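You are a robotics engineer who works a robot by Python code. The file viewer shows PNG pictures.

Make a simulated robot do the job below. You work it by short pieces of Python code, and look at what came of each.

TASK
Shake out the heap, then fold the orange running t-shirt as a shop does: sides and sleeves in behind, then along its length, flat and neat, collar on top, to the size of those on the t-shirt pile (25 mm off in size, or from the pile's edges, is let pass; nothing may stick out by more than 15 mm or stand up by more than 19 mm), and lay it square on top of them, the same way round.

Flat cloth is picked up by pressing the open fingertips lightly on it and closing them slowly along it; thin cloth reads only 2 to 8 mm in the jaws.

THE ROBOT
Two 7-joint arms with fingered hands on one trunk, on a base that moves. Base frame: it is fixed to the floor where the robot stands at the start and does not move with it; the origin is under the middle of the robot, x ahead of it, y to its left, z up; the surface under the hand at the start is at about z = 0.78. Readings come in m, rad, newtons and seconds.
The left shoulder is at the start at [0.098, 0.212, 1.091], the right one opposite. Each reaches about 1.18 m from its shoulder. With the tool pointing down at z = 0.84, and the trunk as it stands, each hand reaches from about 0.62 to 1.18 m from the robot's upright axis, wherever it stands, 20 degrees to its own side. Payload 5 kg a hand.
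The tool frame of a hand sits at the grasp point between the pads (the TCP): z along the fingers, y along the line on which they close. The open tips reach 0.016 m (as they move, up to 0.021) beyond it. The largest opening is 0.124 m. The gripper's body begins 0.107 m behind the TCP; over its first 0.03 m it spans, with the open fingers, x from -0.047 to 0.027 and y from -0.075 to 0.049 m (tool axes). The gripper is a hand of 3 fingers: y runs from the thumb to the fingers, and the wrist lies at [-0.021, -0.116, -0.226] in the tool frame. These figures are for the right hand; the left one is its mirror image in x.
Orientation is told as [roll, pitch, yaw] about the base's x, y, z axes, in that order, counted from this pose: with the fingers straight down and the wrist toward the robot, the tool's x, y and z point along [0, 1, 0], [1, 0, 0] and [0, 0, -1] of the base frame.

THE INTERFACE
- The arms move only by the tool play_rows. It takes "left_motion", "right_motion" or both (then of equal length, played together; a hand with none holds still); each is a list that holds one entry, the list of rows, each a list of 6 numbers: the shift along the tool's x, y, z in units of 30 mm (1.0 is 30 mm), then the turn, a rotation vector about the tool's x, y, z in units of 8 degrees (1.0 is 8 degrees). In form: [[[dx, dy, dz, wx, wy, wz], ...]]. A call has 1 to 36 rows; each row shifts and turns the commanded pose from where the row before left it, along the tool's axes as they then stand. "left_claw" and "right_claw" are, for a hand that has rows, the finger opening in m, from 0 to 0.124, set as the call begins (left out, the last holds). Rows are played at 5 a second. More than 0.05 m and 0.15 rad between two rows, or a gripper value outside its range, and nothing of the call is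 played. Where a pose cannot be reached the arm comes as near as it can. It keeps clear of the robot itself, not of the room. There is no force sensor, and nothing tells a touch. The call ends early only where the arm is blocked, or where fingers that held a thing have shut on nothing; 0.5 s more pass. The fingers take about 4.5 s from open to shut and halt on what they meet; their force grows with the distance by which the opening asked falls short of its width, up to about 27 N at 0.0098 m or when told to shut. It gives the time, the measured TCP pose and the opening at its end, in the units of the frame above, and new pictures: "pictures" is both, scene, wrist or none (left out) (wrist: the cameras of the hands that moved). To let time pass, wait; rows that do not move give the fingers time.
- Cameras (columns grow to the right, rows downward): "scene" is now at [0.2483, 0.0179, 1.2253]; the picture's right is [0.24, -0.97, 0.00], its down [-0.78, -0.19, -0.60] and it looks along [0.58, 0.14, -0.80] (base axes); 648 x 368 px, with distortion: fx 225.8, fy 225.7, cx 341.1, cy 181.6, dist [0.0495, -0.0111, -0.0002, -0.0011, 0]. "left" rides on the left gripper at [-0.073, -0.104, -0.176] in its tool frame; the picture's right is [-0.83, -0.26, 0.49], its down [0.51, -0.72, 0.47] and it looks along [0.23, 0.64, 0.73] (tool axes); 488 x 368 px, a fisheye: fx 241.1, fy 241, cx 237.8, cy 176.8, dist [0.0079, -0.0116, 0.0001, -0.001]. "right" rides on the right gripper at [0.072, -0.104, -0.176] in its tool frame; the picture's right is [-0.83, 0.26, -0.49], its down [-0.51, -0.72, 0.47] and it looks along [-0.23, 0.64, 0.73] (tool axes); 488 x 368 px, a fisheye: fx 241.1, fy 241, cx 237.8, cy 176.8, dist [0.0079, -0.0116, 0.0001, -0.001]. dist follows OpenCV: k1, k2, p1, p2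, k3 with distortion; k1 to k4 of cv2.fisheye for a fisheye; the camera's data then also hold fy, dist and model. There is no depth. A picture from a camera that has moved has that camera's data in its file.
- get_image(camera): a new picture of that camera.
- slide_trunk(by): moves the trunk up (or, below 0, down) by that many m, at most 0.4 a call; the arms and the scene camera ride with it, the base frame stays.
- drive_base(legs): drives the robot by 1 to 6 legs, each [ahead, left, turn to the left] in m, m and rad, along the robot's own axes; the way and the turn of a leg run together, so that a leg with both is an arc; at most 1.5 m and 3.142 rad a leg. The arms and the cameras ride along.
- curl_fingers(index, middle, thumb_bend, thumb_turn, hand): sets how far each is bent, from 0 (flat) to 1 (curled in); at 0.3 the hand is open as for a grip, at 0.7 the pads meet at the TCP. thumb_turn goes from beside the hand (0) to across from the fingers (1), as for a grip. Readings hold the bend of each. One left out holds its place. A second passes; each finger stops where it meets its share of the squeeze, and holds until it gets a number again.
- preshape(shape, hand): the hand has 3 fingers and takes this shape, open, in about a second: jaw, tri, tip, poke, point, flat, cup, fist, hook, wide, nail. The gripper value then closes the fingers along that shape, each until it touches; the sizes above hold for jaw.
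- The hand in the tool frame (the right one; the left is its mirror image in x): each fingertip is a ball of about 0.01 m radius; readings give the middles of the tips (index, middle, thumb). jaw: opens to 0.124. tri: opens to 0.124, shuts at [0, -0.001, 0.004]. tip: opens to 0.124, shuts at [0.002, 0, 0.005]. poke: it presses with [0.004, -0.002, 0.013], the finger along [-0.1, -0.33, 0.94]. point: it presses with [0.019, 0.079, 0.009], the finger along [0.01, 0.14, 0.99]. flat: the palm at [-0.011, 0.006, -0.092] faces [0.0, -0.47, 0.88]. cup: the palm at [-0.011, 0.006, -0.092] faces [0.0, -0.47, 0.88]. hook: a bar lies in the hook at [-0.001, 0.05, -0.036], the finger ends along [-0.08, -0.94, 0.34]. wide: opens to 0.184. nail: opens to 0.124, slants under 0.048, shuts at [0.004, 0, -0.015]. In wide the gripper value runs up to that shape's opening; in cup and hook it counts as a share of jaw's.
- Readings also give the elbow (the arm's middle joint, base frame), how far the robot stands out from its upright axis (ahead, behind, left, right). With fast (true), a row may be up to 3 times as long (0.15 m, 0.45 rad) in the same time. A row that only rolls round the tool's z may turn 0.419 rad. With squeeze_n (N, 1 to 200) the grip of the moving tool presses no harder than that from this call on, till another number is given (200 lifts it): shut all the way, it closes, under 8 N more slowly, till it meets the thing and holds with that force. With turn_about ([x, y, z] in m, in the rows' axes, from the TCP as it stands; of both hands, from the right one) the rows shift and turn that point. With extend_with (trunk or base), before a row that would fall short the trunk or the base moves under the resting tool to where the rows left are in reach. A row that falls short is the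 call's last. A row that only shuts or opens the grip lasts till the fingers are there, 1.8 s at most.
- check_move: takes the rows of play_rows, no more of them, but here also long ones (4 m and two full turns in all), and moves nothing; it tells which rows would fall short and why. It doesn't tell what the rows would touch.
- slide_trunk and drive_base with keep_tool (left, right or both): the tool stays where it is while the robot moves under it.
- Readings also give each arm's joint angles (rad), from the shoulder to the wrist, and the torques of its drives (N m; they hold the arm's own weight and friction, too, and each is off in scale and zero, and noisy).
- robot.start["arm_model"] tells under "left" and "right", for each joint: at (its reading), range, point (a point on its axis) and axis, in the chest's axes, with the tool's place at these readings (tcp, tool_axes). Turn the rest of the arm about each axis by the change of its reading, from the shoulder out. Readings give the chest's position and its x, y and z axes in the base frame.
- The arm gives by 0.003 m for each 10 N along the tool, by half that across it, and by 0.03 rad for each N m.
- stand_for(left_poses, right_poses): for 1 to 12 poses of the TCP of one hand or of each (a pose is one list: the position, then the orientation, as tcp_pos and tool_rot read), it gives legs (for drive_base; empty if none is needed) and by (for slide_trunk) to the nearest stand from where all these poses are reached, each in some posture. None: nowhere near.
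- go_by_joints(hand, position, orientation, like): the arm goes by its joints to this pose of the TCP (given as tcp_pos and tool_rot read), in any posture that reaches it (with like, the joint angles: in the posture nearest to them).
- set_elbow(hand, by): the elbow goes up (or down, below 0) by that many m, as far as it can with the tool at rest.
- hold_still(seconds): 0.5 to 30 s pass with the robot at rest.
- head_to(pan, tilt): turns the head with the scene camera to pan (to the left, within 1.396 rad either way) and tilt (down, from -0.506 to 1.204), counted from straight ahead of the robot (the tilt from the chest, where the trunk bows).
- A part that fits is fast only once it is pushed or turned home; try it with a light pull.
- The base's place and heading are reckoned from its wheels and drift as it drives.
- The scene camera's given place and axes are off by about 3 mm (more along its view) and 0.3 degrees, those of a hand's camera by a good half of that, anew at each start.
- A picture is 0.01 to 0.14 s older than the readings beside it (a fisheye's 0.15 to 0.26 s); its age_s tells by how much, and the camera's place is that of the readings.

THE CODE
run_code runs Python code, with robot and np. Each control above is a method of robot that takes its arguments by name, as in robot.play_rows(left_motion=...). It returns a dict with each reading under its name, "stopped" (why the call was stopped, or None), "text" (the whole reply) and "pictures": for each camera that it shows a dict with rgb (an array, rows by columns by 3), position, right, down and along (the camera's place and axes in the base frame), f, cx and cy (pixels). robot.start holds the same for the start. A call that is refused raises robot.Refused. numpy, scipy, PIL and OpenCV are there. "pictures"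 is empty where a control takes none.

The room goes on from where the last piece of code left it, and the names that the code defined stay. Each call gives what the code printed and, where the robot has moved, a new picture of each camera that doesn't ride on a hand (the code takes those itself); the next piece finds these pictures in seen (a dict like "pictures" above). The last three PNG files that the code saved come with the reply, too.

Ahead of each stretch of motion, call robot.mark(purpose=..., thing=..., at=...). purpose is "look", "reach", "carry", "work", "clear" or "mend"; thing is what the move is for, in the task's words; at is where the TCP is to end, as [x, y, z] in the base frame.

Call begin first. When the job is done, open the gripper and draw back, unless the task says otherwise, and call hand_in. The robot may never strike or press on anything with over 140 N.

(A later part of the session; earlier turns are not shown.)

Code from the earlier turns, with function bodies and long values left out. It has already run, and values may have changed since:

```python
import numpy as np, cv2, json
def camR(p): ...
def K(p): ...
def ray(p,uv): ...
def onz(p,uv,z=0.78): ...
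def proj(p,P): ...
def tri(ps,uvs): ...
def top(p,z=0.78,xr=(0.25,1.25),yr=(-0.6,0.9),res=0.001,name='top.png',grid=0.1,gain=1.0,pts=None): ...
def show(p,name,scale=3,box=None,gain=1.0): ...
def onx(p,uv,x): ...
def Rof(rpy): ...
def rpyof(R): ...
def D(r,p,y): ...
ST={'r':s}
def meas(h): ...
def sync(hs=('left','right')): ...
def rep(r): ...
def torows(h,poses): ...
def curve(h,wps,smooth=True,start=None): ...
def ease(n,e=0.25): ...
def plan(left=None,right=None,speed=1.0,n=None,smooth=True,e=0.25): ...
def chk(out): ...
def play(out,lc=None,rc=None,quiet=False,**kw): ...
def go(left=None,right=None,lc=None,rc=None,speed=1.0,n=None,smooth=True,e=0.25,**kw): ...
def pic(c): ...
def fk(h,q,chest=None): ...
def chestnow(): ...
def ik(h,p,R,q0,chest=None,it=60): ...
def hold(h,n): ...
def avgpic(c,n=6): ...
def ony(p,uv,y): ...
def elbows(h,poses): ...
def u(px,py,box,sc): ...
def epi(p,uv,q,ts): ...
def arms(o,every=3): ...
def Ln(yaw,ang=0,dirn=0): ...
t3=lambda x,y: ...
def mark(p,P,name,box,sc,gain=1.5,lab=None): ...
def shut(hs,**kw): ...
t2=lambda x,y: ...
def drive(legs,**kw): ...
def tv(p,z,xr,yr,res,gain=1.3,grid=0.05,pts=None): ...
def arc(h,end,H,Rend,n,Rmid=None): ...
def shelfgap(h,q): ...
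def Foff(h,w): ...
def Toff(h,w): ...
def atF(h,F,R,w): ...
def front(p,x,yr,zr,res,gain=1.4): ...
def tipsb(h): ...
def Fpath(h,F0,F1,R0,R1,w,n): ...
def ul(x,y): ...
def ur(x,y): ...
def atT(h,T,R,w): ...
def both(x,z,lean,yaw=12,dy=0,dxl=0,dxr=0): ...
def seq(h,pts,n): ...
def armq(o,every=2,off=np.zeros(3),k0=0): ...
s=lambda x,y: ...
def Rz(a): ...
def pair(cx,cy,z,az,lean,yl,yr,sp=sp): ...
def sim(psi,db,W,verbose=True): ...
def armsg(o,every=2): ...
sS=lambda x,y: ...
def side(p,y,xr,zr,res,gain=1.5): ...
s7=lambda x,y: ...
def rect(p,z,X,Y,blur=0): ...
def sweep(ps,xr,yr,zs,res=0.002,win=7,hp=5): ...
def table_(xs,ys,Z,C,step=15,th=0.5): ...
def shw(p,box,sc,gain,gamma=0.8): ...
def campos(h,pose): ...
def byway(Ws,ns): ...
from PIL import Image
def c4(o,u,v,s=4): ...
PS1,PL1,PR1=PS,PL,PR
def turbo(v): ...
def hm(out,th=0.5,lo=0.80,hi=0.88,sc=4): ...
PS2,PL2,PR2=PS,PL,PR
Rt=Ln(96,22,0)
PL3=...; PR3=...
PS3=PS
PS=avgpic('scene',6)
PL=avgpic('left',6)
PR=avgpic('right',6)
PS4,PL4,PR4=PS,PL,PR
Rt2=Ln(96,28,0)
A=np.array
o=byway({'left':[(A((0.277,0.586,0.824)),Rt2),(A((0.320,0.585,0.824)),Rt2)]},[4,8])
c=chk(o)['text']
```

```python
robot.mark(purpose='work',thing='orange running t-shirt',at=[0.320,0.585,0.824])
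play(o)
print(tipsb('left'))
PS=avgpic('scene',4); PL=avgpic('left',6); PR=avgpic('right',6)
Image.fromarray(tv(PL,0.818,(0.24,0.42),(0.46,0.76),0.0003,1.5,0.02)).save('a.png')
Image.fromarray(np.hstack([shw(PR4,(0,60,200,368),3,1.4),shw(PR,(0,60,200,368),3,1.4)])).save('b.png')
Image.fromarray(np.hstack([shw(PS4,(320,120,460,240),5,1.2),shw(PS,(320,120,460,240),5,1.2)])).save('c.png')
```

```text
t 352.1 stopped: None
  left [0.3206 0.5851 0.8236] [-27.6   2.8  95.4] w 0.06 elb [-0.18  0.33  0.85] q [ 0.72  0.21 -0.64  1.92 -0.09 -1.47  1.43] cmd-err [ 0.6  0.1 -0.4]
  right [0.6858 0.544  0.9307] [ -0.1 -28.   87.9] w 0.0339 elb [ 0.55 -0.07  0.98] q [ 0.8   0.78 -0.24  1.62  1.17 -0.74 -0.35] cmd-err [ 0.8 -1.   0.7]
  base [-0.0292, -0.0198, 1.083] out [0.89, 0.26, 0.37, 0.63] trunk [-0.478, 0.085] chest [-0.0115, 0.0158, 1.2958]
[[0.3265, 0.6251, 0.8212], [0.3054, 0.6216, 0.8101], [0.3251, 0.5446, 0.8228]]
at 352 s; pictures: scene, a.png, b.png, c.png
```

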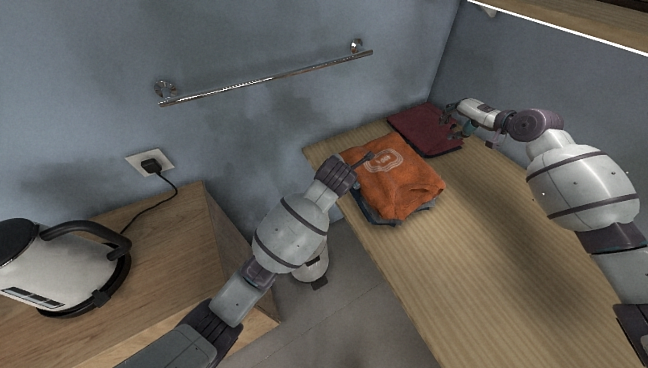

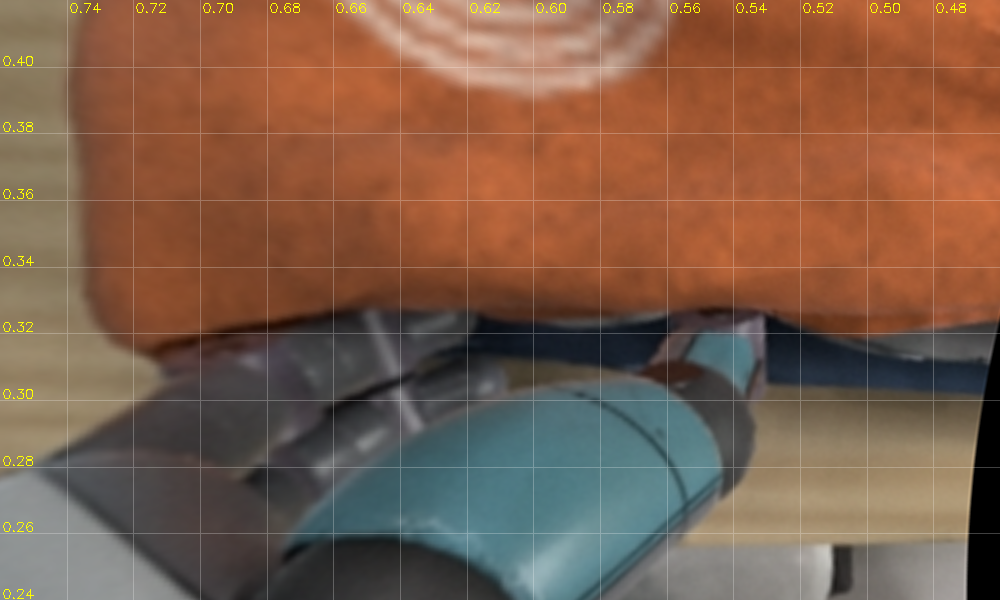

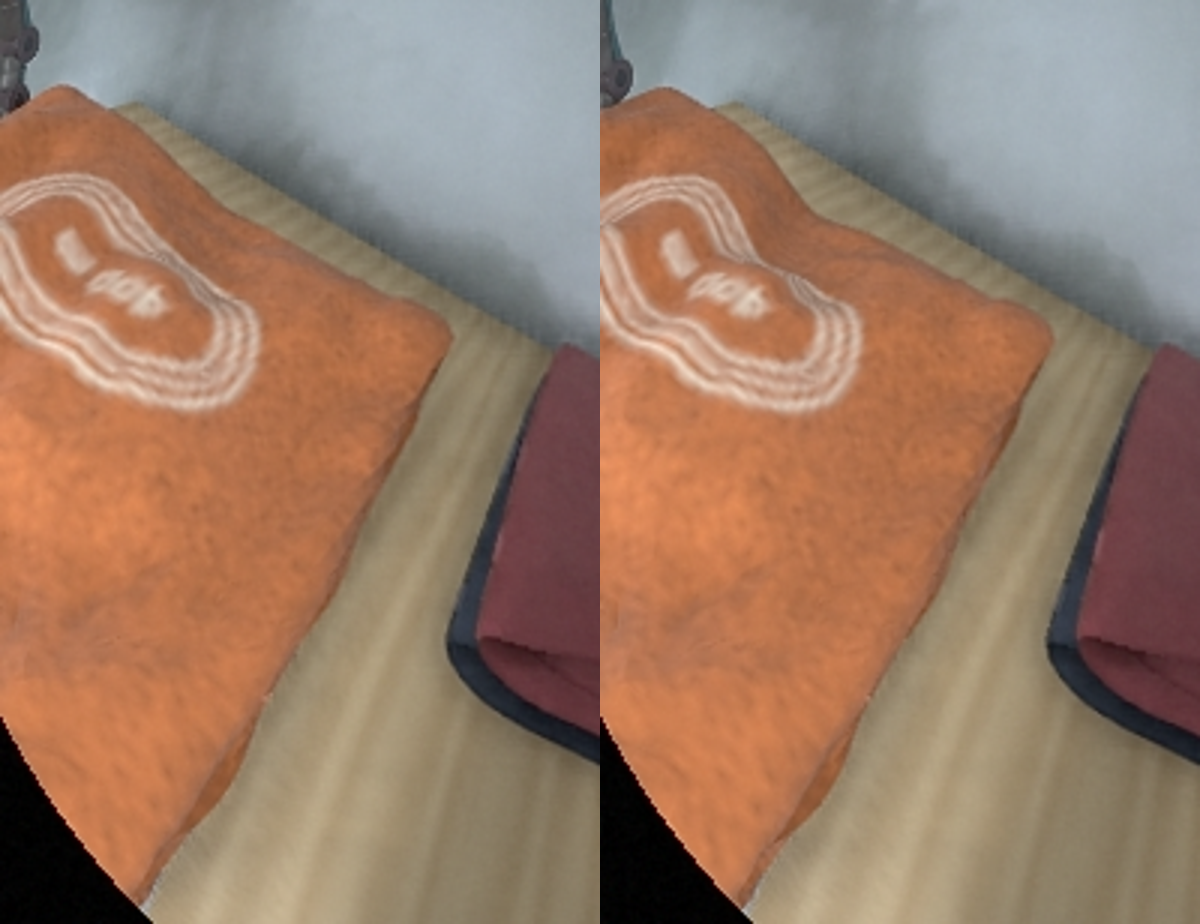

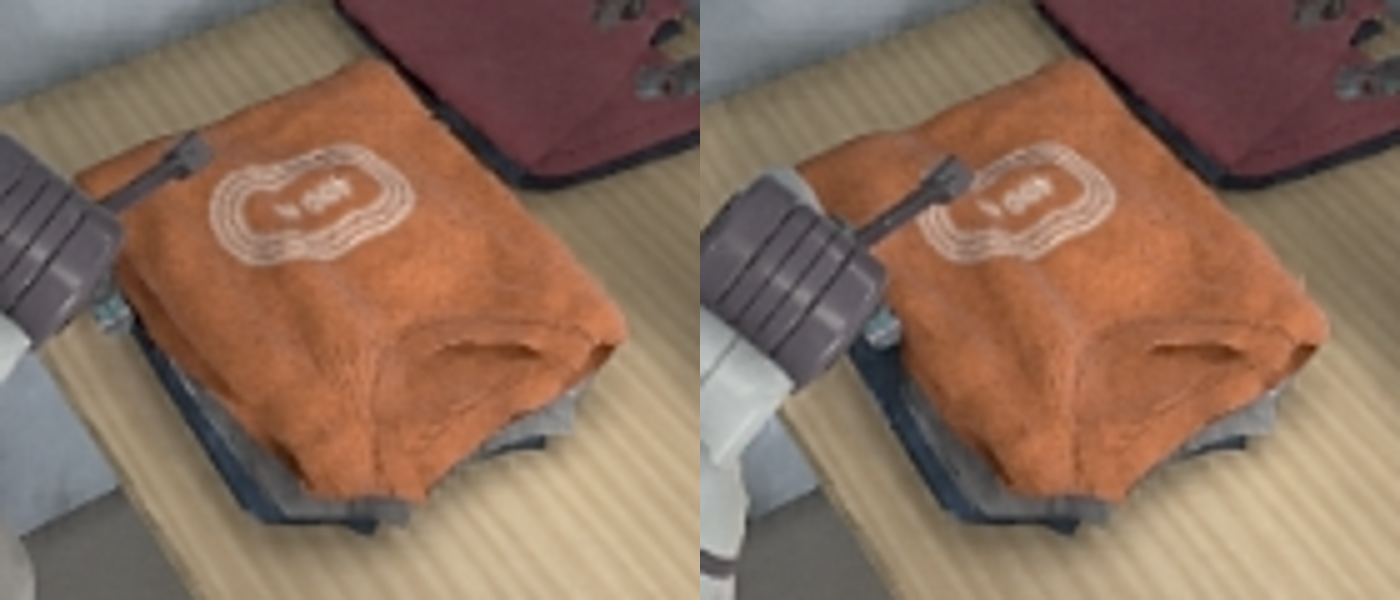

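```python
o=plan(left=[((0.281,0.585,0.829),Rt2)],n=5)
robot.mark(purpose='clear',thing='orange running t-shirt',at=[0.281,0.585,0.829])
play(o)
PS=avgpic('scene',6); PL=avgpic('left',6); PR=avgpic('right',6); PS5,PL5,PR5=PS,PL,PR
print(PL['position'])
Image.fromarray(np.vstack([tv(p_,0.818,(0.24,0.38),(0.44,0.76),0.0003,1.6,0.02) for p_ in (PL3,PL)])).save('a.png')
Image.fromarray(np.hstack([shw(PR3,(0,60,200,368),3,1.4),shw(PR,(0,60,200,368),3,1.4)])).save('b.png')
Image.fromarray(np.hstack([shw(PS3,(320,120,460,240),5,1.2),shw(PS,(320,120,460,240),5,1.2)])).save('c.png')
```

```text
t 353.7 stopped: None
  left [0.2816 0.5845 0.829 ] [-27.7   2.7  95.4] w 0.06 elb [-0.21  0.32  0.85] q [ 0.67  0.27 -0.6   2.   -0.06 -1.48  1.41] cmd-err [ 0.6 -0.5  0. ]
  right [0.6859 0.5439 0.9308] [  0.  -28.   87.9] w 0.0339 elb [ 0.55 -0.07  0.98] q [ 0.8   0.78 -0.24  1.62  1.17 -0.74 -0.35] cmd-err [ 0.9 -1.1  0.8]
  base [-0.0292, -0.0198, 1.083] out [0.89, 0.26, 0.4, 0.63] trunk [-0.478, 0.085] chest [-0.0115, 0.0157, 1.2958]
[0.2734 0.4881 1.0234]
at 354 s; pictures: scene, a.png, b.png, c.png
```

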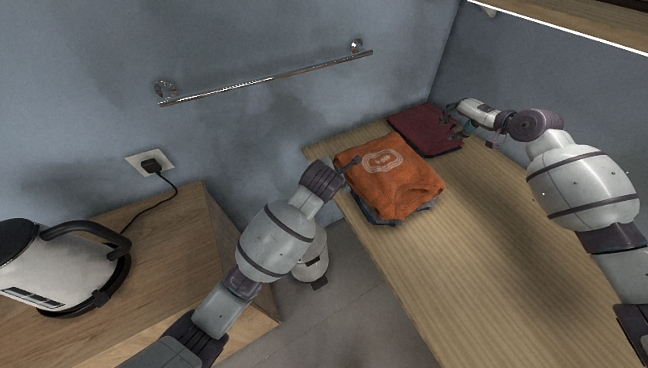

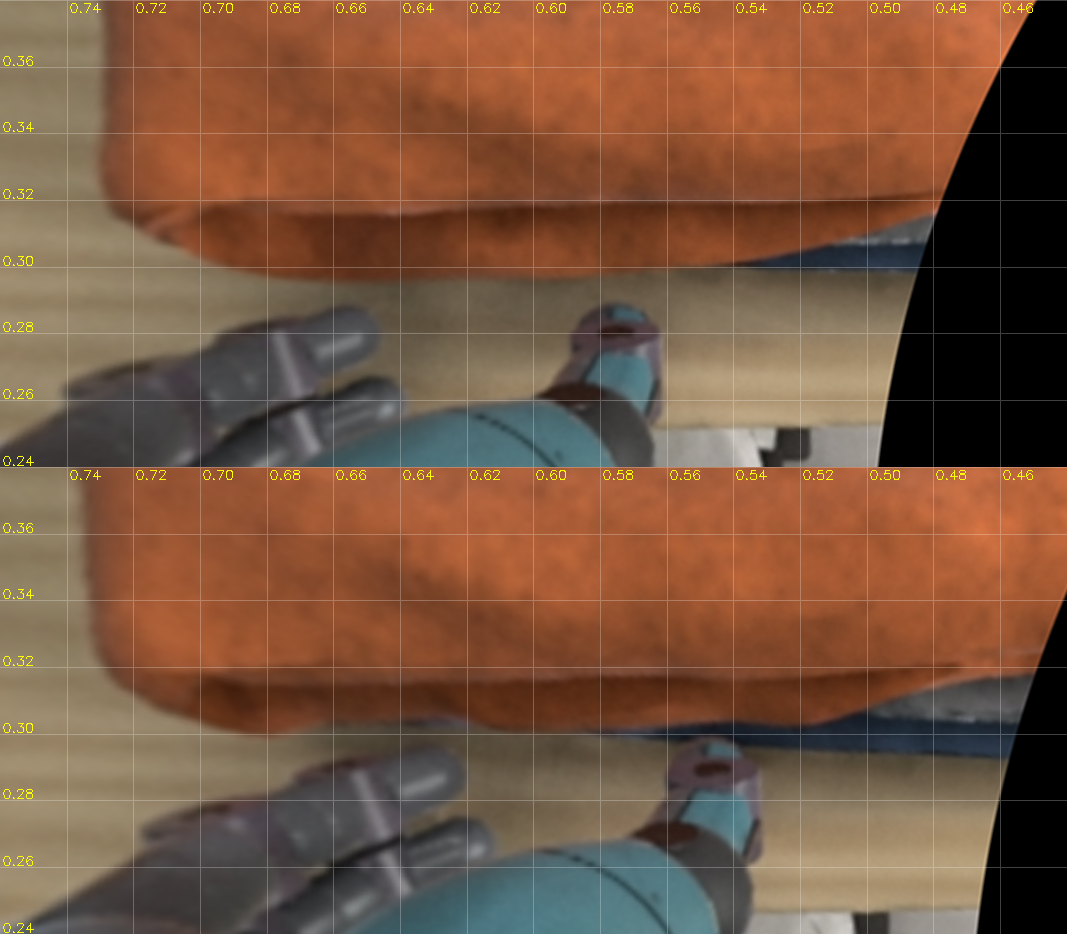

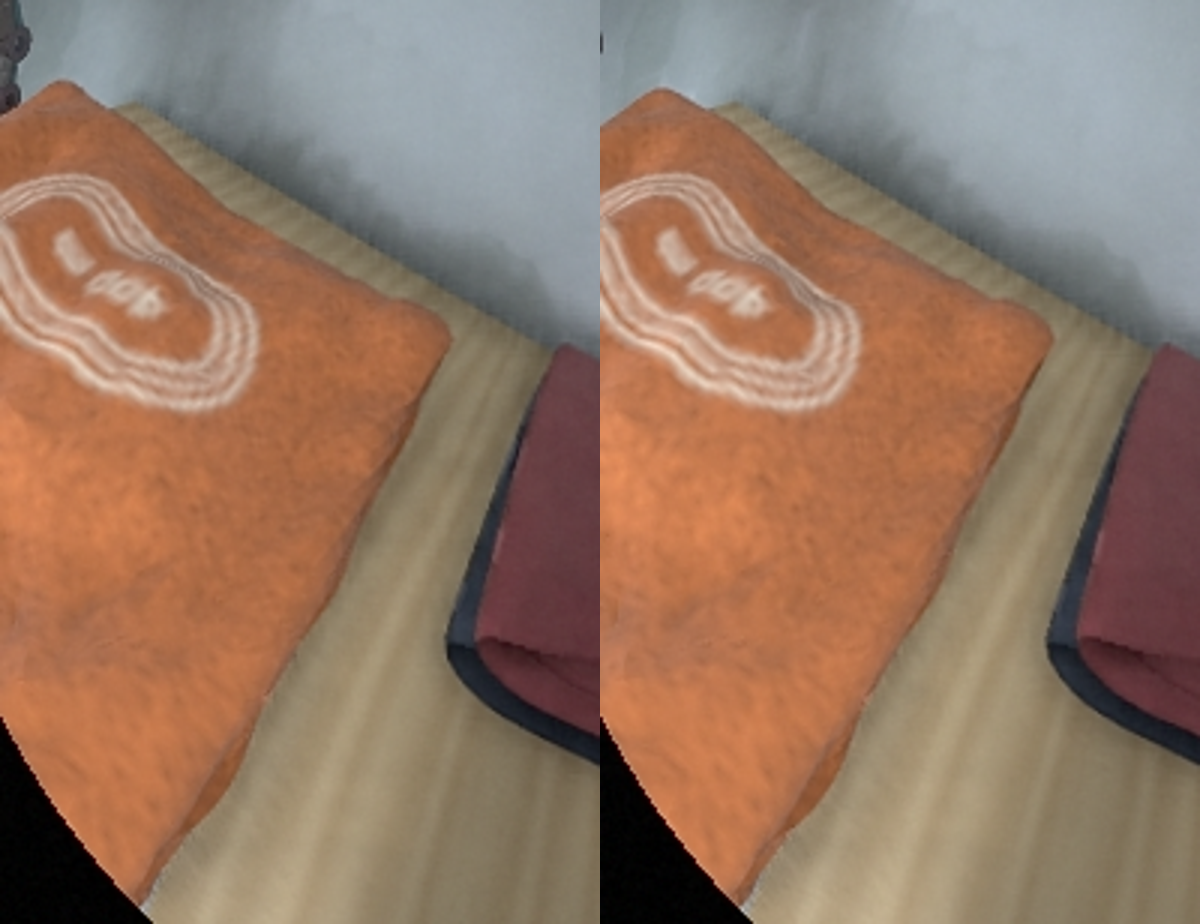

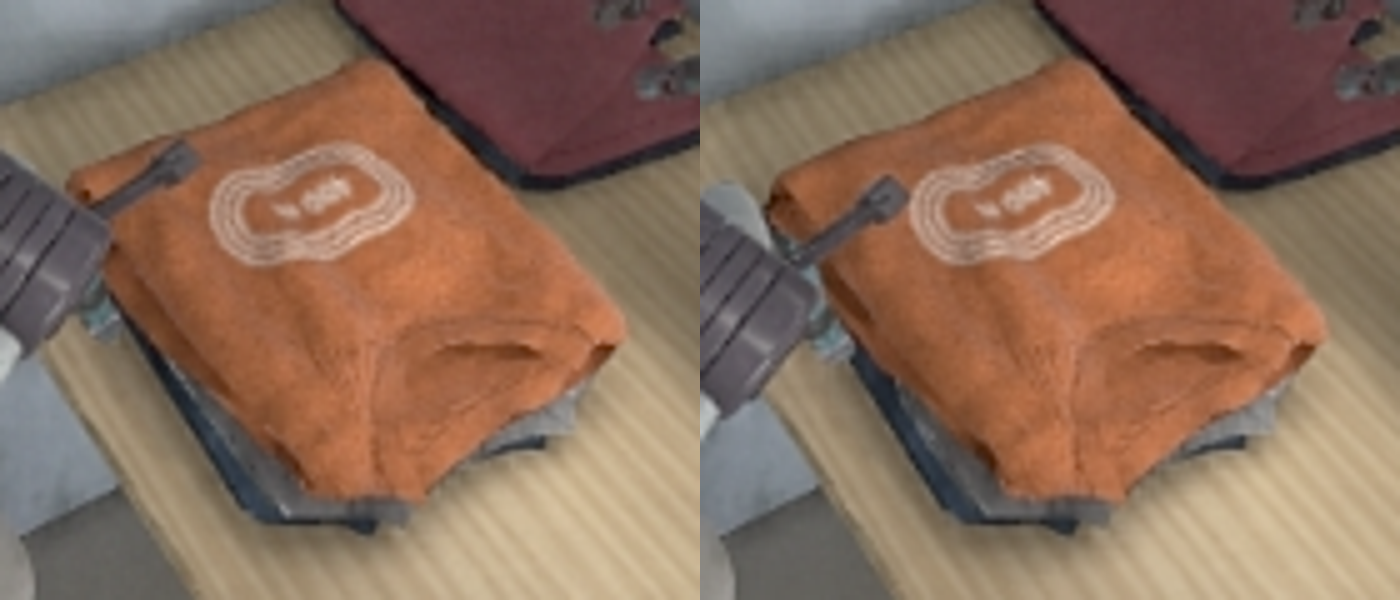

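```python
PS=avgpic('scene',12); PL=avgpic('left',12); PR=avgpic('right',12); PS5,PL5,PR5=PS,PL,PR
zs=np.arange(0.81,0.89,0.001)
o1=sweep([PL5,PR5],(0.30,0.61),(0.42,0.72),zs,0.002,6,4)
o2=sweep([PS5,PL1,PR1],(0.30,0.61),(0.34,0.56),zs,0.002,5,4)
o3=sweep([PS5,PR1],(0.30,0.61),(0.34,0.72),zs,0.002,5,4)
Image.fromarray(np.hstack([hm(o1,0.4,0.82,0.88),hm(o2,0.4,0.82,0.88)])).save('a.png'); Image.fromarray(hm(o3,0.45,0.82,0.88)).save('b.png')
table_(*o1,step=10,th=0.4); table_(*o2,step=8,th=0.4)
Image.fromarray(np.vstack([np.hstack([tv(p_,z,(0.35,0.60),(0.33,0.49),0.0005,1.5,0.02) for p_ in (PS5,PL1,PR1)]) for z in (0.845,0.86)])).save('c.png')
```

```text
0.72  0.70  0.68  0.66  0.64  0.62  0.60  0.58  0.56  0.54  0.52  0.50  0.48  0.46  0.44
0.610     .     .   810     .     .   850   848   846     .     .     .     .     .     .     .
0.590     .     .     .   889   853   850   848   847   845     .     .     .     .     .     .
0.570     .     .     .   889   853   849   848   847   845     .     .     .     .     .     .
0.550   842   843     .     .     .   847   846   845   846     .   884   884     .     .     .
0.530   842   844   846     .     .   850   847   846   847   849   884   884     .     .     .
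0.510   846   846   848   853   850   851   850   849   850   850   850     .     .     .     .
0.490   839   846   847   846   844   847   852   852   851   849     .     .     .     .     .
0.470   838   839   844   845   844   849   853   853   850     .     .     .     .     .     .
0.450   839   839   841   844   847   850   850   849   849     .     .     .     .     .     .
0.430   833   833   837   845   857   857   855   849   837   839     .     .     .     .     .
0.410   834   840   849   856   859   859   857   820   821   824     .     .     .     .     .
0.390   857   857   857   859   859   858     .     .   821   821     .     .     .     .     .
0.370   856   856   857   862   858     .     .     .     .     .     .     .     .     .     .
0.350   877   857   858   810     .     .     .     .     .     .     .     .     .     .     .
0.330   874   856   856     .     .     .     .     .     .     .     .     .     .     .     .
0.310   853   856   856     .     .     .     .     .     .     .     .     .     .     .     .
       0.56  0.54  0.53  0.51  0.50  0.48  0.46  0.45  0.43  0.42  0.40  0.38  0.37  0.35
0.610   835   835   830   815   813   812   811     .     .   818     .   860   853   853
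0.594   835   835   831   832     .     .     .     .     .     .     .   855   854   853
0.578   834   837   840   837     .     .   840     .     .     .     .   824   824     .
0.562   856     .   843     .   841   842   845   850   854     .   845   824   825   831
0.546   849   849   846   845   843   844   846   851   856   857   848   846   810   818
0.530   850   851   851   848   845   844   845   846   849   853   852   848   810   810
0.514   851   852   853   852   848   842   843   846   847   849   849   849   810   810
0.498   854   853   851   851   848   841   839   841   846   849   849   830   810   810
0.482   854   851   850   850   847   847   869   843   844   846   849   810   810   810
0.466   853   851   849   848   844   840   840   843   844   844   838   833   810   810
0.450   851   850   846   845   842   840   840   842   842   842   841   835   810   810
0.434   852   852   846   847   852   840   842   843   834   836   837   835   838   810
0.418   857   859   860   853   854   855   810   846   836   839   838   837   830   824
0.402   859   859   859   860   856   856   854   848   847   847   838   841   814   811
0.386   852   852   854   852   853   855   855   853   850   849   848   843   839     .
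0.370   851   851   852   850   852   855   855   855   854   851   847   844     .     .
0.354   853   854   854     .     .     .   856   856     .   853   849   850     .     .
0.338     .     .     .     .     .     .     .     .     .     .     .   824   833   840
0.322   870     .     .     .     .     .     .     .     .     .   814   818   826   836
0.306   869   871   884     .     .     .   873   836     .     .   812   815   820     .
at 354 s; pictures: a.png, b.png, c.png
```

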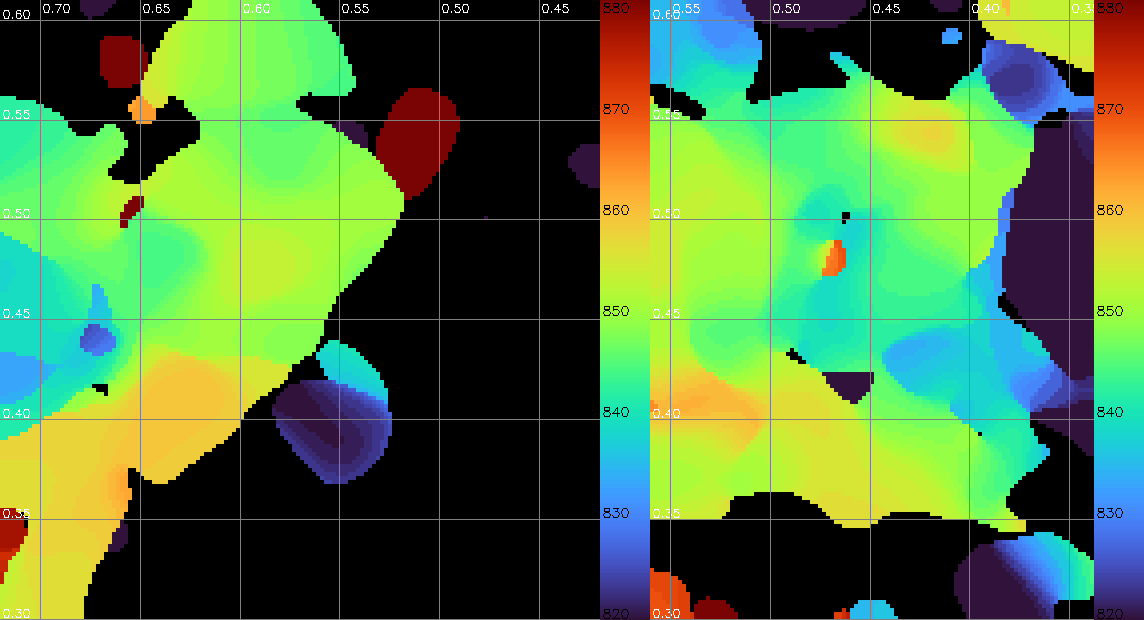

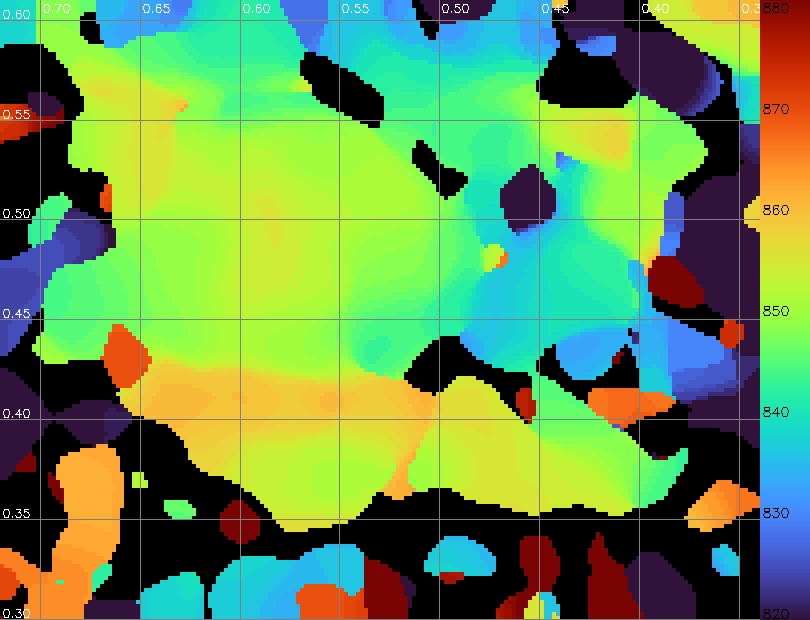

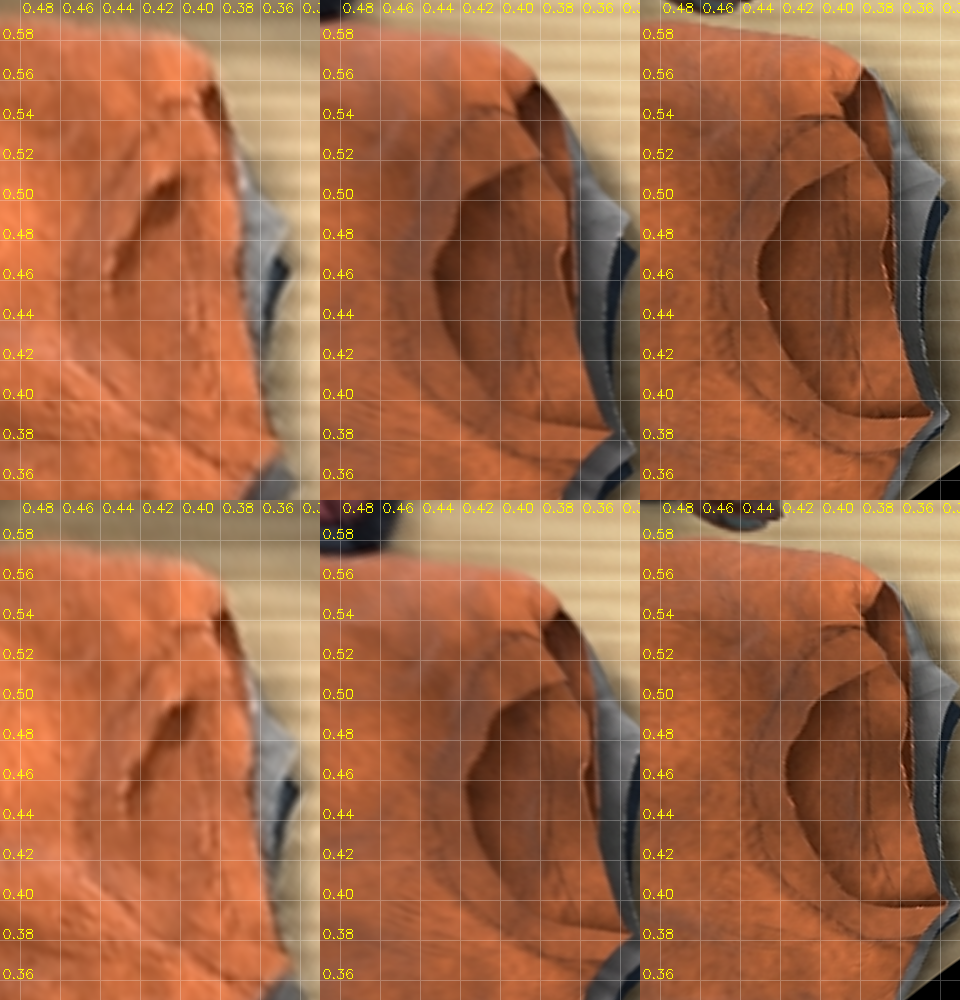

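```python
Rp=Ln(90,4,0)
o=plan(left=[((0.283,0.588,0.870),Ln(95,24,0)),((0.335,0.593,0.900),Ln(92,14,0)),((0.398,0.596,0.893),Rp),((0.406,0.597,0.868),Rp),((0.406,0.597,0.838),Rp)],n=15)
print(armsg(o,3)); c=chk(o)['text']; print(c[:160])
T=np.array(ST['r']['left_fingertips'])
for p_,R_ in o['left']: 
    t=(np.array(p_)+T@R_.T); print(np.round(p_,3), t[:,0].round(3), t[:,2].round(3))
```

```text
0 | l wr[0.17 0.47 1.03] el[-0.21  0.33  0.85] q[ 0.7  0.3 -0.6  2.  -0.1 -1.5  1.4] e0.000 sh0.49
 3 | l wr[0.19 0.47 1.08] el[-0.18  0.36  0.86] q[ 0.8  0.2 -0.6  2.  -0.  -1.6  1.3] e0.000 sh0.45
 6 | l wr[0.27 0.48 1.11] el[-0.11  0.39  0.89] q[ 0.9  0.2 -0.7  1.9 -0.1 -1.8  1.3] e0.000 sh0.37
 9 | l wr[0.35 0.48 1.12] el[-0.04  0.41  0.92] q[ 1.1  0.1 -0.8  1.7 -0.1 -1.8  1.2] e0.000 sh0.29
12 | l wr[0.37 0.48 1.08] el[-0.04  0.4   0.92] q[ 1.   0.  -0.8  1.6 -0.1 -1.8  1.2] e0.000 sh0.30
14 | l wr[0.37 0.48 1.06] el[-0.04  0.4   0.92] q[ 1.   0.  -0.8  1.6 -0.1 -1.7  1.2] e0.000 sh0.30
0.28066510572135106
CHECK 15 rows: every row is in reach
left fingertips at the last pose, as now bent (base frame): [[0.415, 0.635, 0.833], [0.391, 0.635, 0.832], [0.407, 0.555, 0.835]]
every row is in reach
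left fingertips at the last pose, as now bent (base frame): [[0.415, 0.635, 0.833], [0.391, 0.635, 0.832], [0.407, 0.555, 0.835]]
[0.281 0.585 0.837] [0.287 0.266 0.286] [0.834 0.824 0.835]
[0.281 0.586 0.849] [0.288 0.266 0.286] [0.847 0.836 0.848]
[0.282 0.587 0.865] [0.289 0.267 0.287] [0.862 0.852 0.863]
[0.286 0.589 0.877] [0.293 0.271 0.29 ] [0.874 0.865 0.875]
[0.3   0.59  0.888] [0.307 0.284 0.303] [0.886 0.878 0.886]
[0.319 0.592 0.897] [0.326 0.303 0.321] [0.894 0.887 0.894]
[0.336 0.593 0.9  ] [0.344 0.321 0.338] [0.897 0.891 0.897]
[0.355 0.594 0.899] [0.363 0.34  0.356] [0.896 0.891 0.896]
[0.376 0.595 0.898] [0.384 0.36  0.376] [0.894 0.89  0.894]
[0.392 0.596 0.895] [0.401 0.377 0.392] [0.891 0.889 0.891]
[0.401 0.596 0.889] [0.41  0.386 0.401] [0.884 0.883 0.885]
[0.406 0.597 0.869] [0.415 0.391 0.406] [0.865 0.863 0.866]
[0.406 0.597 0.854] [0.415 0.391 0.406] [0.85  0.848 0.851]
[0.406 0.597 0.844] [0.415 0.391 0.406] [0.84  0.838 0.84 ]
[0.406 0.597 0.838] [0.415 0.391 0.406] [0.834 0.832 0.834]
at 354 s; pictures: scene
```

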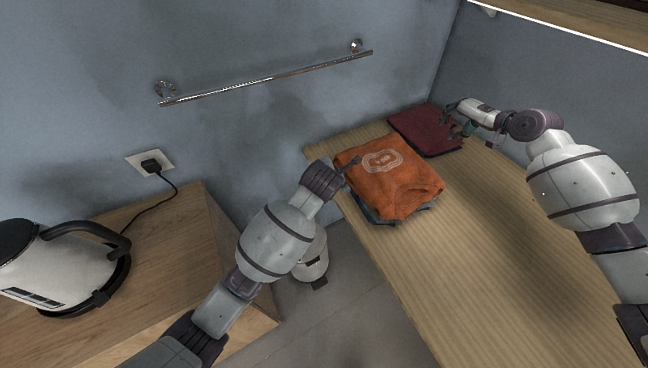

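```python
robot.mark(purpose='work',thing='orange running t-shirt',at=[0.406,0.597,0.838])
play(o)
print(tipsb('left'))
PRp=avgpic('right',2); PLp=avgpic('left',2)
o=plan(left=[((0.406,0.597,0.900),Rp)],n=4)
robot.mark(purpose='clear',thing='orange running t-shirt',at=[0.406,0.597,0.900])
play(o)
PS=avgpic('scene',6); PL=avgpic('left',8); PR=avgpic('right',8); PS6,PL6,PR6=PS,PL,PR
Image.fromarray(np.hstack([shw(p_,(0,60,170,368),3,1.4) for p_ in (PR5,PRp,PR6)])).save('a.png')
Image.fromarray(np.hstack([shw(p_,(160,60,488,368),2.2,1.4) for p_ in (PLp,PL6)])).save('b.png')
o1=sweep([PL6,PR6],(0.30,0.61),(0.50,0.72),zs,0.002,6,4)
table_(*o1,step=10,th=0.4)
```

```text
t 357.2 stopped: None
  left [0.4067 0.5967 0.8379] [-4.   0.1 89.9] w 0.06 elb [-0.05  0.41  0.93] q [ 1.06  0.07 -0.87  1.58 -0.07 -1.75  1.29] cmd-err [ 0.7 -0.3 -0.1]
  right [0.6859 0.5437 0.9309] [ -0.1 -28.   87.9] w 0.0339 elb [ 0.55 -0.07  0.98] q [ 0.8   0.77 -0.24  1.62  1.17 -0.74 -0.35] cmd-err [ 0.9 -1.3  0.9]
  base [-0.0292, -0.0198, 1.083] out [0.89, 0.26, 0.3, 0.63] trunk [-0.478, 0.085] chest [-0.0116, 0.0154, 1.2963]
[[0.4154, 0.636, 0.8335], [0.3914, 0.6351, 0.8318], [0.4062, 0.5555, 0.8343]]
t 358.5 stopped: None
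  left [0.4072 0.5961 0.8992] [-4.   0.1 89.8] w 0.0606 elb [-0.03  0.43  0.94] q [ 1.11  0.05 -0.84  1.64 -0.04 -1.85  1.25] cmd-err [ 1.2 -0.9 -0.8]
  right [0.686  0.5436 0.9309] [  0.  -28.   87.9] w 0.0339 elb [ 0.55 -0.07  0.98] q [ 0.8   0.78 -0.24  1.62  1.17 -0.74 -0.35] cmd-err [ 1.  -1.4  0.9]
  base [-0.0292, -0.0198, 1.083] out [0.89, 0.26, 0.3, 0.63] trunk [-0.478, 0.085] chest [-0.0114, 0.0156, 1.296]
       0.72  0.70  0.68  0.66  0.64  0.62  0.60  0.58  0.56  0.54  0.52
0.610     .     .     .     .   821   823   889   826   826   828   828
0.590   845   847     .     .     .     .   889   889   827   829   829
0.570   851   853   854     .   843     .   889   889   877   880     .
0.550   851   851     .     .   858   850   850   849   849   849   845
0.530   845   846   848     .   858   854   853   850   850   851   849
0.510   843   844   847   854   843   846   853   852   851   851   850
0.490   841   842   845   840   842   844   853   854   851   889     .
0.470   841   841     .   841   842   846   852   853   845     .     .
0.450   810   810   837   840   842   848   851   849   842     .     .
0.430   831   832   834   838   841   845   846   845     .     .     .
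0.410   826   829     .   839   841   843   844     .     .     .     .
0.390     .   874   863     .   841   843     .     .     .     .     .
0.370   871   873   868   870   843     .     .     .     .     .     .
0.350   869   870   866     .     .     .     .     .     .     .     .
0.330     .     .     .     .     .     .     .     .     .     .     .
0.310   839   839     .     .     .   879     .     .     .     .     .
at 358 s; pictures: scene, a.png, b.png
```

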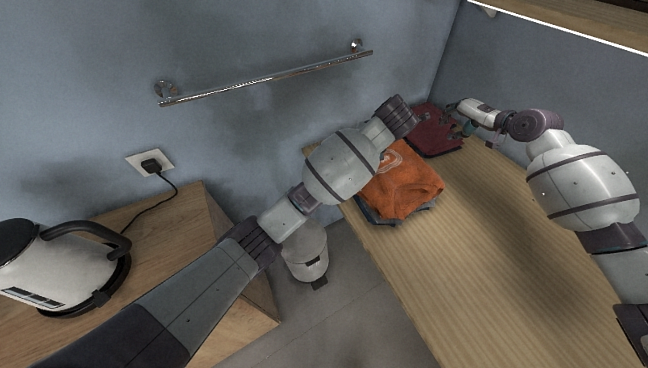

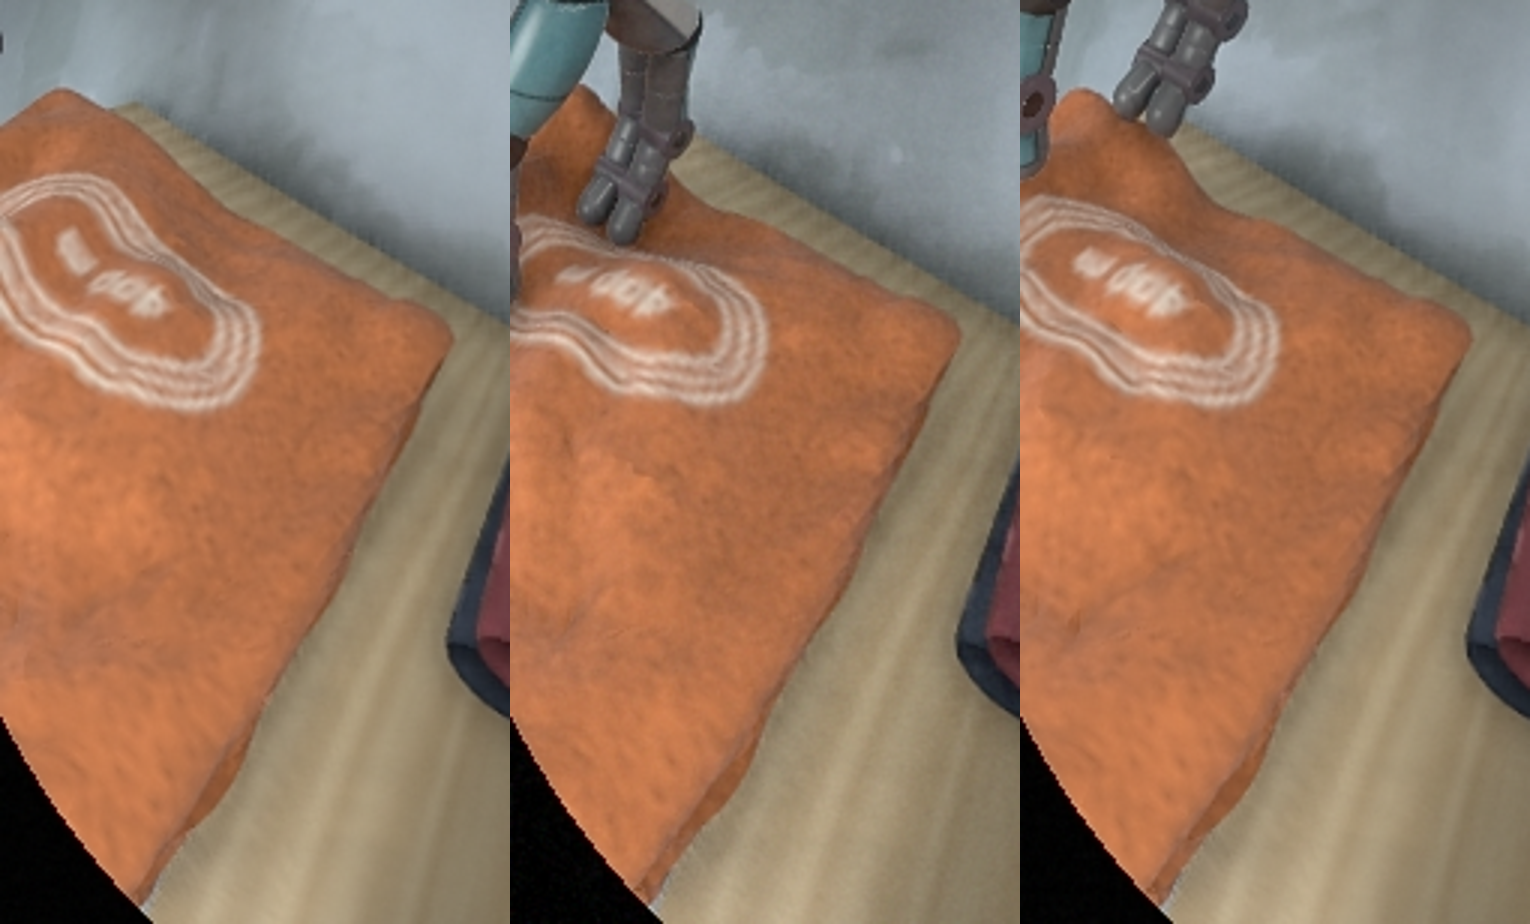

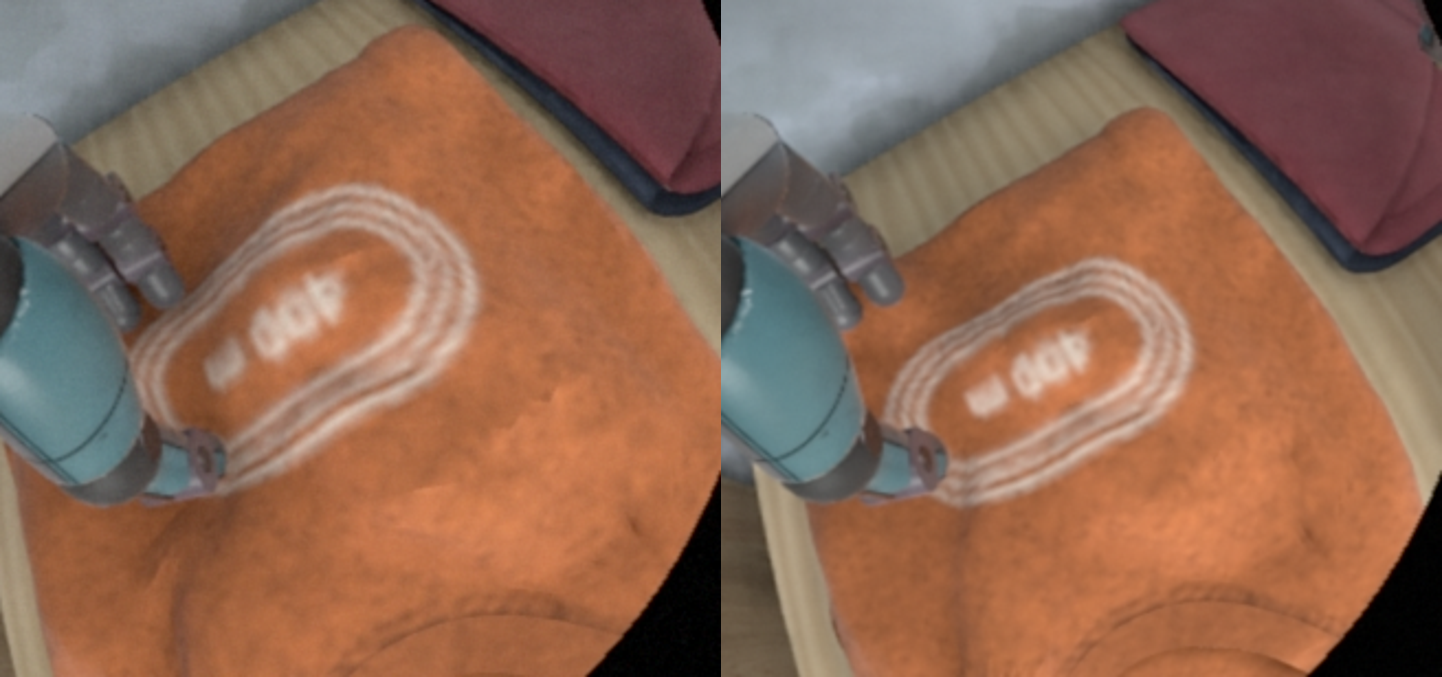

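```python
Image.fromarray(np.vstack([side(p_,0.683,(0.27,0.64),(0.80,0.90),0.0004) for p_ in (PR5,PRp,PR6,PL6)])).save('a.png')
Image.fromarray(np.hstack([tv(p_,0.845,(0.27,0.64),(0.40,0.76),0.0006,1.4,0.05) for p_ in (PL6,PR6)])).save('b.png')
Image.fromarray(np.vstack([tv(p_,0.83,(0.55,0.63),(0.38,0.76),0.0003,1.7,0.02) for p_ in (PR2,PR6)])).save('c.png')
print(PL6['position'])
```

```text
[0.4671 0.4918 1.0804]
at 358 s; pictures: a.png, b.png, c.png
```

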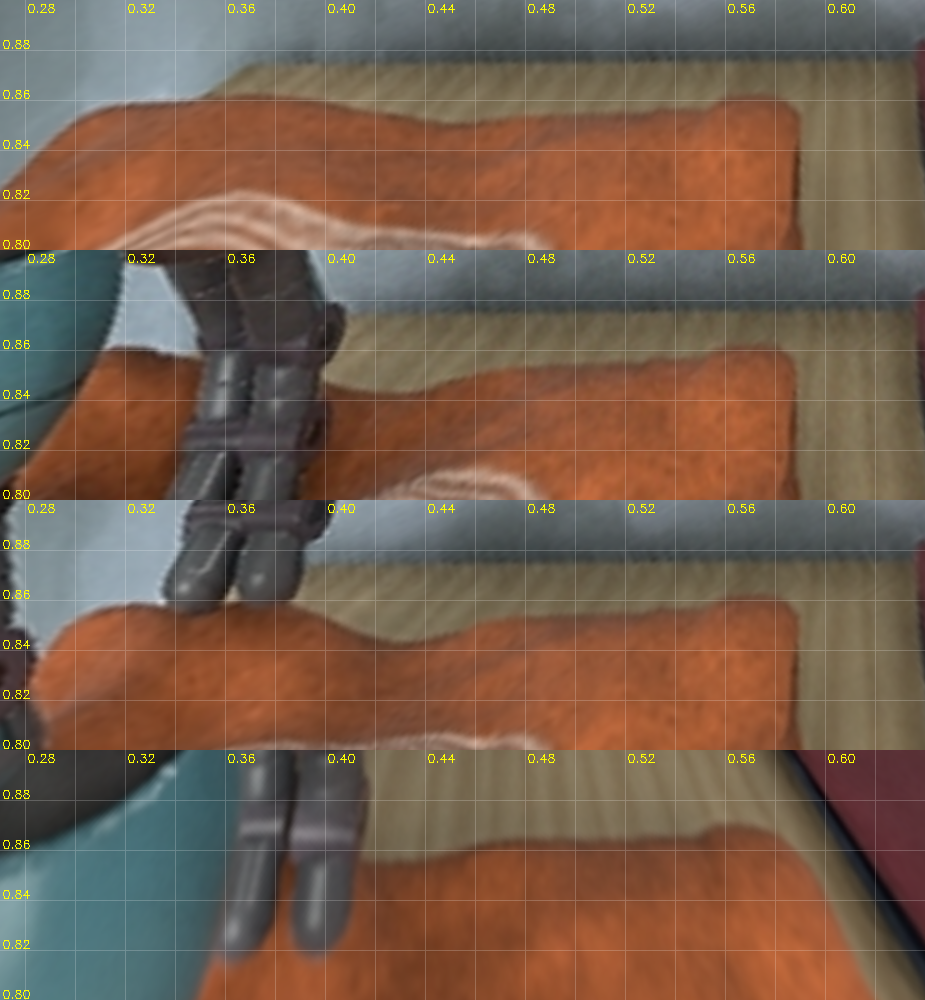

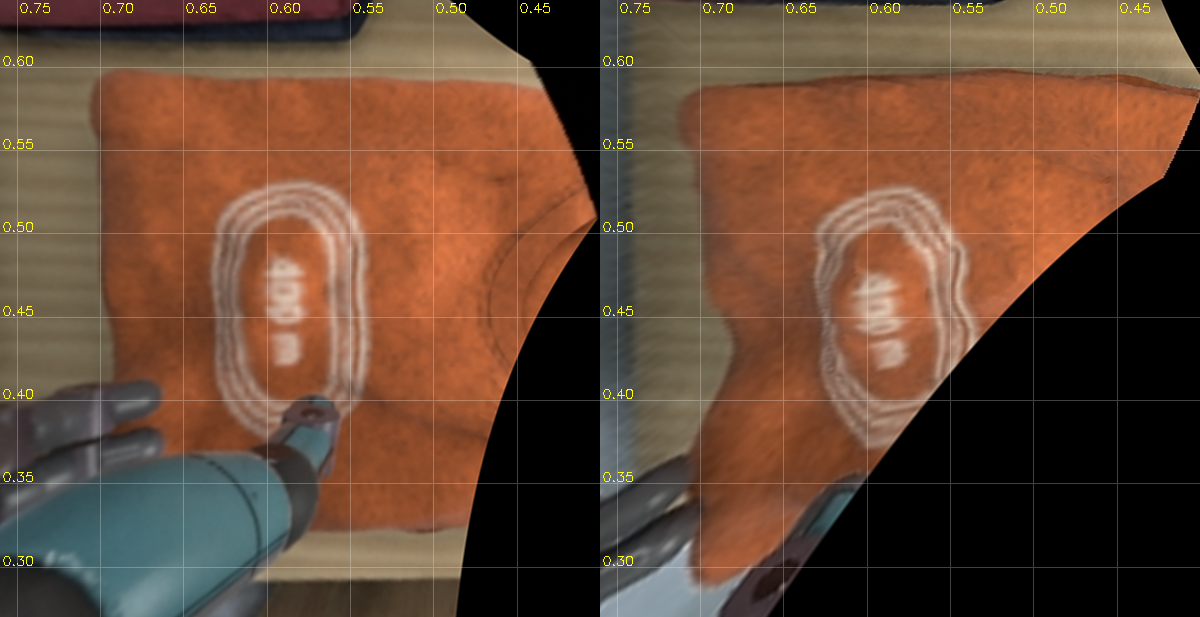

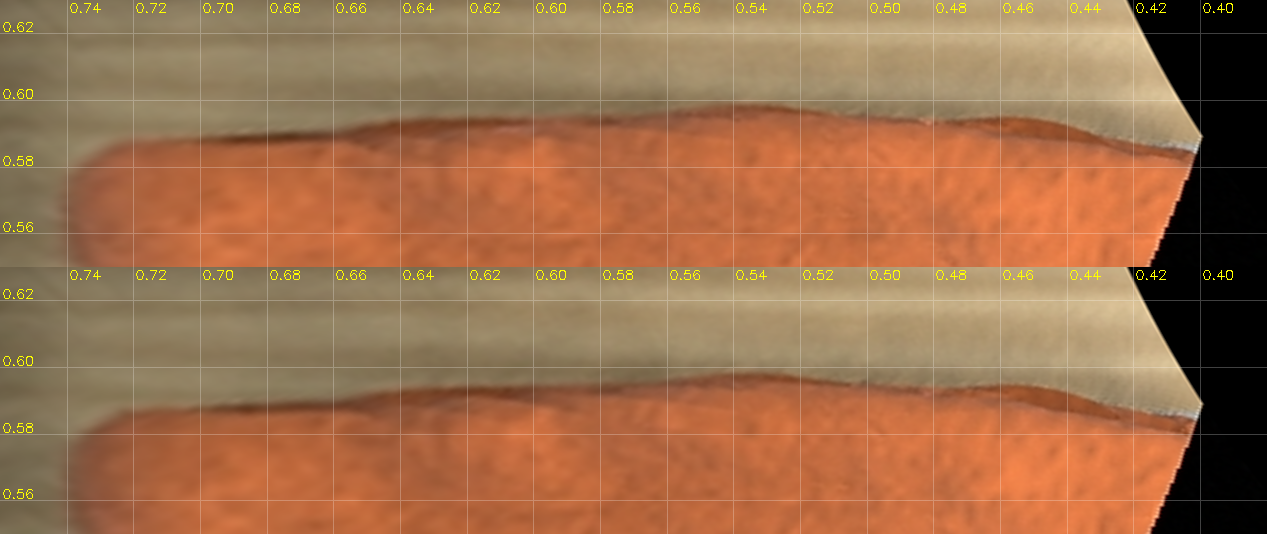

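```python
RpL=Ln(90,8,0); RpR=Ln(90,8,180)
o=plan(left=[((0.375,0.625,0.898),RpL),((0.358,0.637,0.888),RpL)],right=[((0.60,0.605,0.915),Ln(89,14,130)),((0.551,0.638,0.888),RpR)],n=9)
o2=byway({'left':[(A((0.358,0.637,0.838)),RpL)],'right':[(A((0.551,0.638,0.838)),RpR)]},[1])
def down(o,z,n):
    for h in o:
        p0,R0=o[h][-1]; p0=np.array(p0)
        for t in np.linspace(0,1,n+1)[1:]:
            s=1-(1-t)**1.6; o[h].append((p0+(np.array([p0[0],p0[1],z])-p0)*s,R0))
    return o
o=down(o,0.838,5)
print(armsg(o,3)); c=chk(o)['text']; print(c[:260])
print([round(float(np.linalg.norm(campos('left',a)-campos('right',b))),3) for a,b in zip(o['left'],o['right'])])
```

```text
0 | l wr[0.36 0.48 1.12] el[-0.04  0.43  0.94] q[ 1.1  0.1 -0.8  1.7 -0.  -1.8  1.3] e0.000 sh0.27 | r wr[0.69 0.35 1.08] el[ 0.55 -0.06  0.98] q[ 0.8  0.8 -0.3  1.6  1.2 -0.8 -0.3] e0.000 sh0.14
 3 | l wr[0.34 0.5  1.12] el[-0.06  0.43  0.94] q[ 1.1  0.1 -0.8  1.7 -0.  -1.8  1.2] e0.000 sh0.30 | r wr[0.67 0.41 1.1 ] el[ 0.56 -0.    0.99] q[ 1.   0.7 -0.4  1.6  1.1 -1.  -0.2] e0.000 sh0.12
 6 | l wr[0.31 0.52 1.11] el[-0.08  0.43  0.93] q[ 1.1  0.2 -0.8  1.7  0.  -1.8  1.2] e0.000 sh0.32 | r wr[0.63 0.49 1.11] el[0.55 0.07 1.  ] q[ 1.1  0.6 -0.5  1.5  1.  -1.2 -0.1] e0.000 sh0.12
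 9 | l wr[0.31 0.52 1.09] el[-0.09  0.43  0.92] q[ 1.   0.2 -0.8  1.7 -0.  -1.7  1.2] e0.000 sh0.34 | r wr[0.6  0.52 1.09] el[0.53 0.09 1.  ] q[ 1.1  0.5 -0.6  1.4  1.  -1.2 -0.1] e0.000 sh0.14
12 | l wr[0.31 0.52 1.06] el[-0.1   0.42  0.92] q[ 1.   0.2 -0.8  1.7 -0.  -1.7  1.3] e0.000 sh0.36 | r wr[0.6  0.52 1.06] el[0.53 0.09 0.99] q[ 1.1  0.5 -0.6  1.4  1.  -1.2 -0.1] e0.000 sh0.17
13 | l wr[0.31 0.52 1.06] el[-0.1   0.42  0.92] q[ 1.   0.2 -0.8  1.7 -0.  -1.7  1.3] e0.000 sh0.36 | r wr[0.6  0.52 1.06] el[0.53 0.09 0.99] q[ 1.1  0.5 -0.6  1.4  1.  -1.2 -0.1] e0.000 sh0.17
0.11403247538842587
CHECK 14 rows: every row is in reach
left fingertips at the last pose, as now bent (base frame): [[0.368, 0.676, 0.834], [0.344, 0.676, 0.83], [0.36, 0.595, 0.833]]
right fingertips at the last pose, as now bent (base frame): [[0.543, 0.664, 0.835], [0.566, 0.663, 0.832], [0.551, 0.609, 0.835]]
every row is in reach
left fingertips at the last pose, as now bent (base frame): [[0.368, 0.676, 0.834], [0.344, 0.676, 0.83], [0.36, 0.595, 0.833]]
right fingertips at the last pose, as now bent (base frame): [[0.543, 0.664, 0.835], [0.566, 0.663, 0.832], [0
[0.184, 0.174, 0.163, 0.153, 0.144, 0.132, 0.116, 0.104, 0.098, 0.098, 0.098, 0.098, 0.098, 0.098]
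at 358 s; pictures: scene
```

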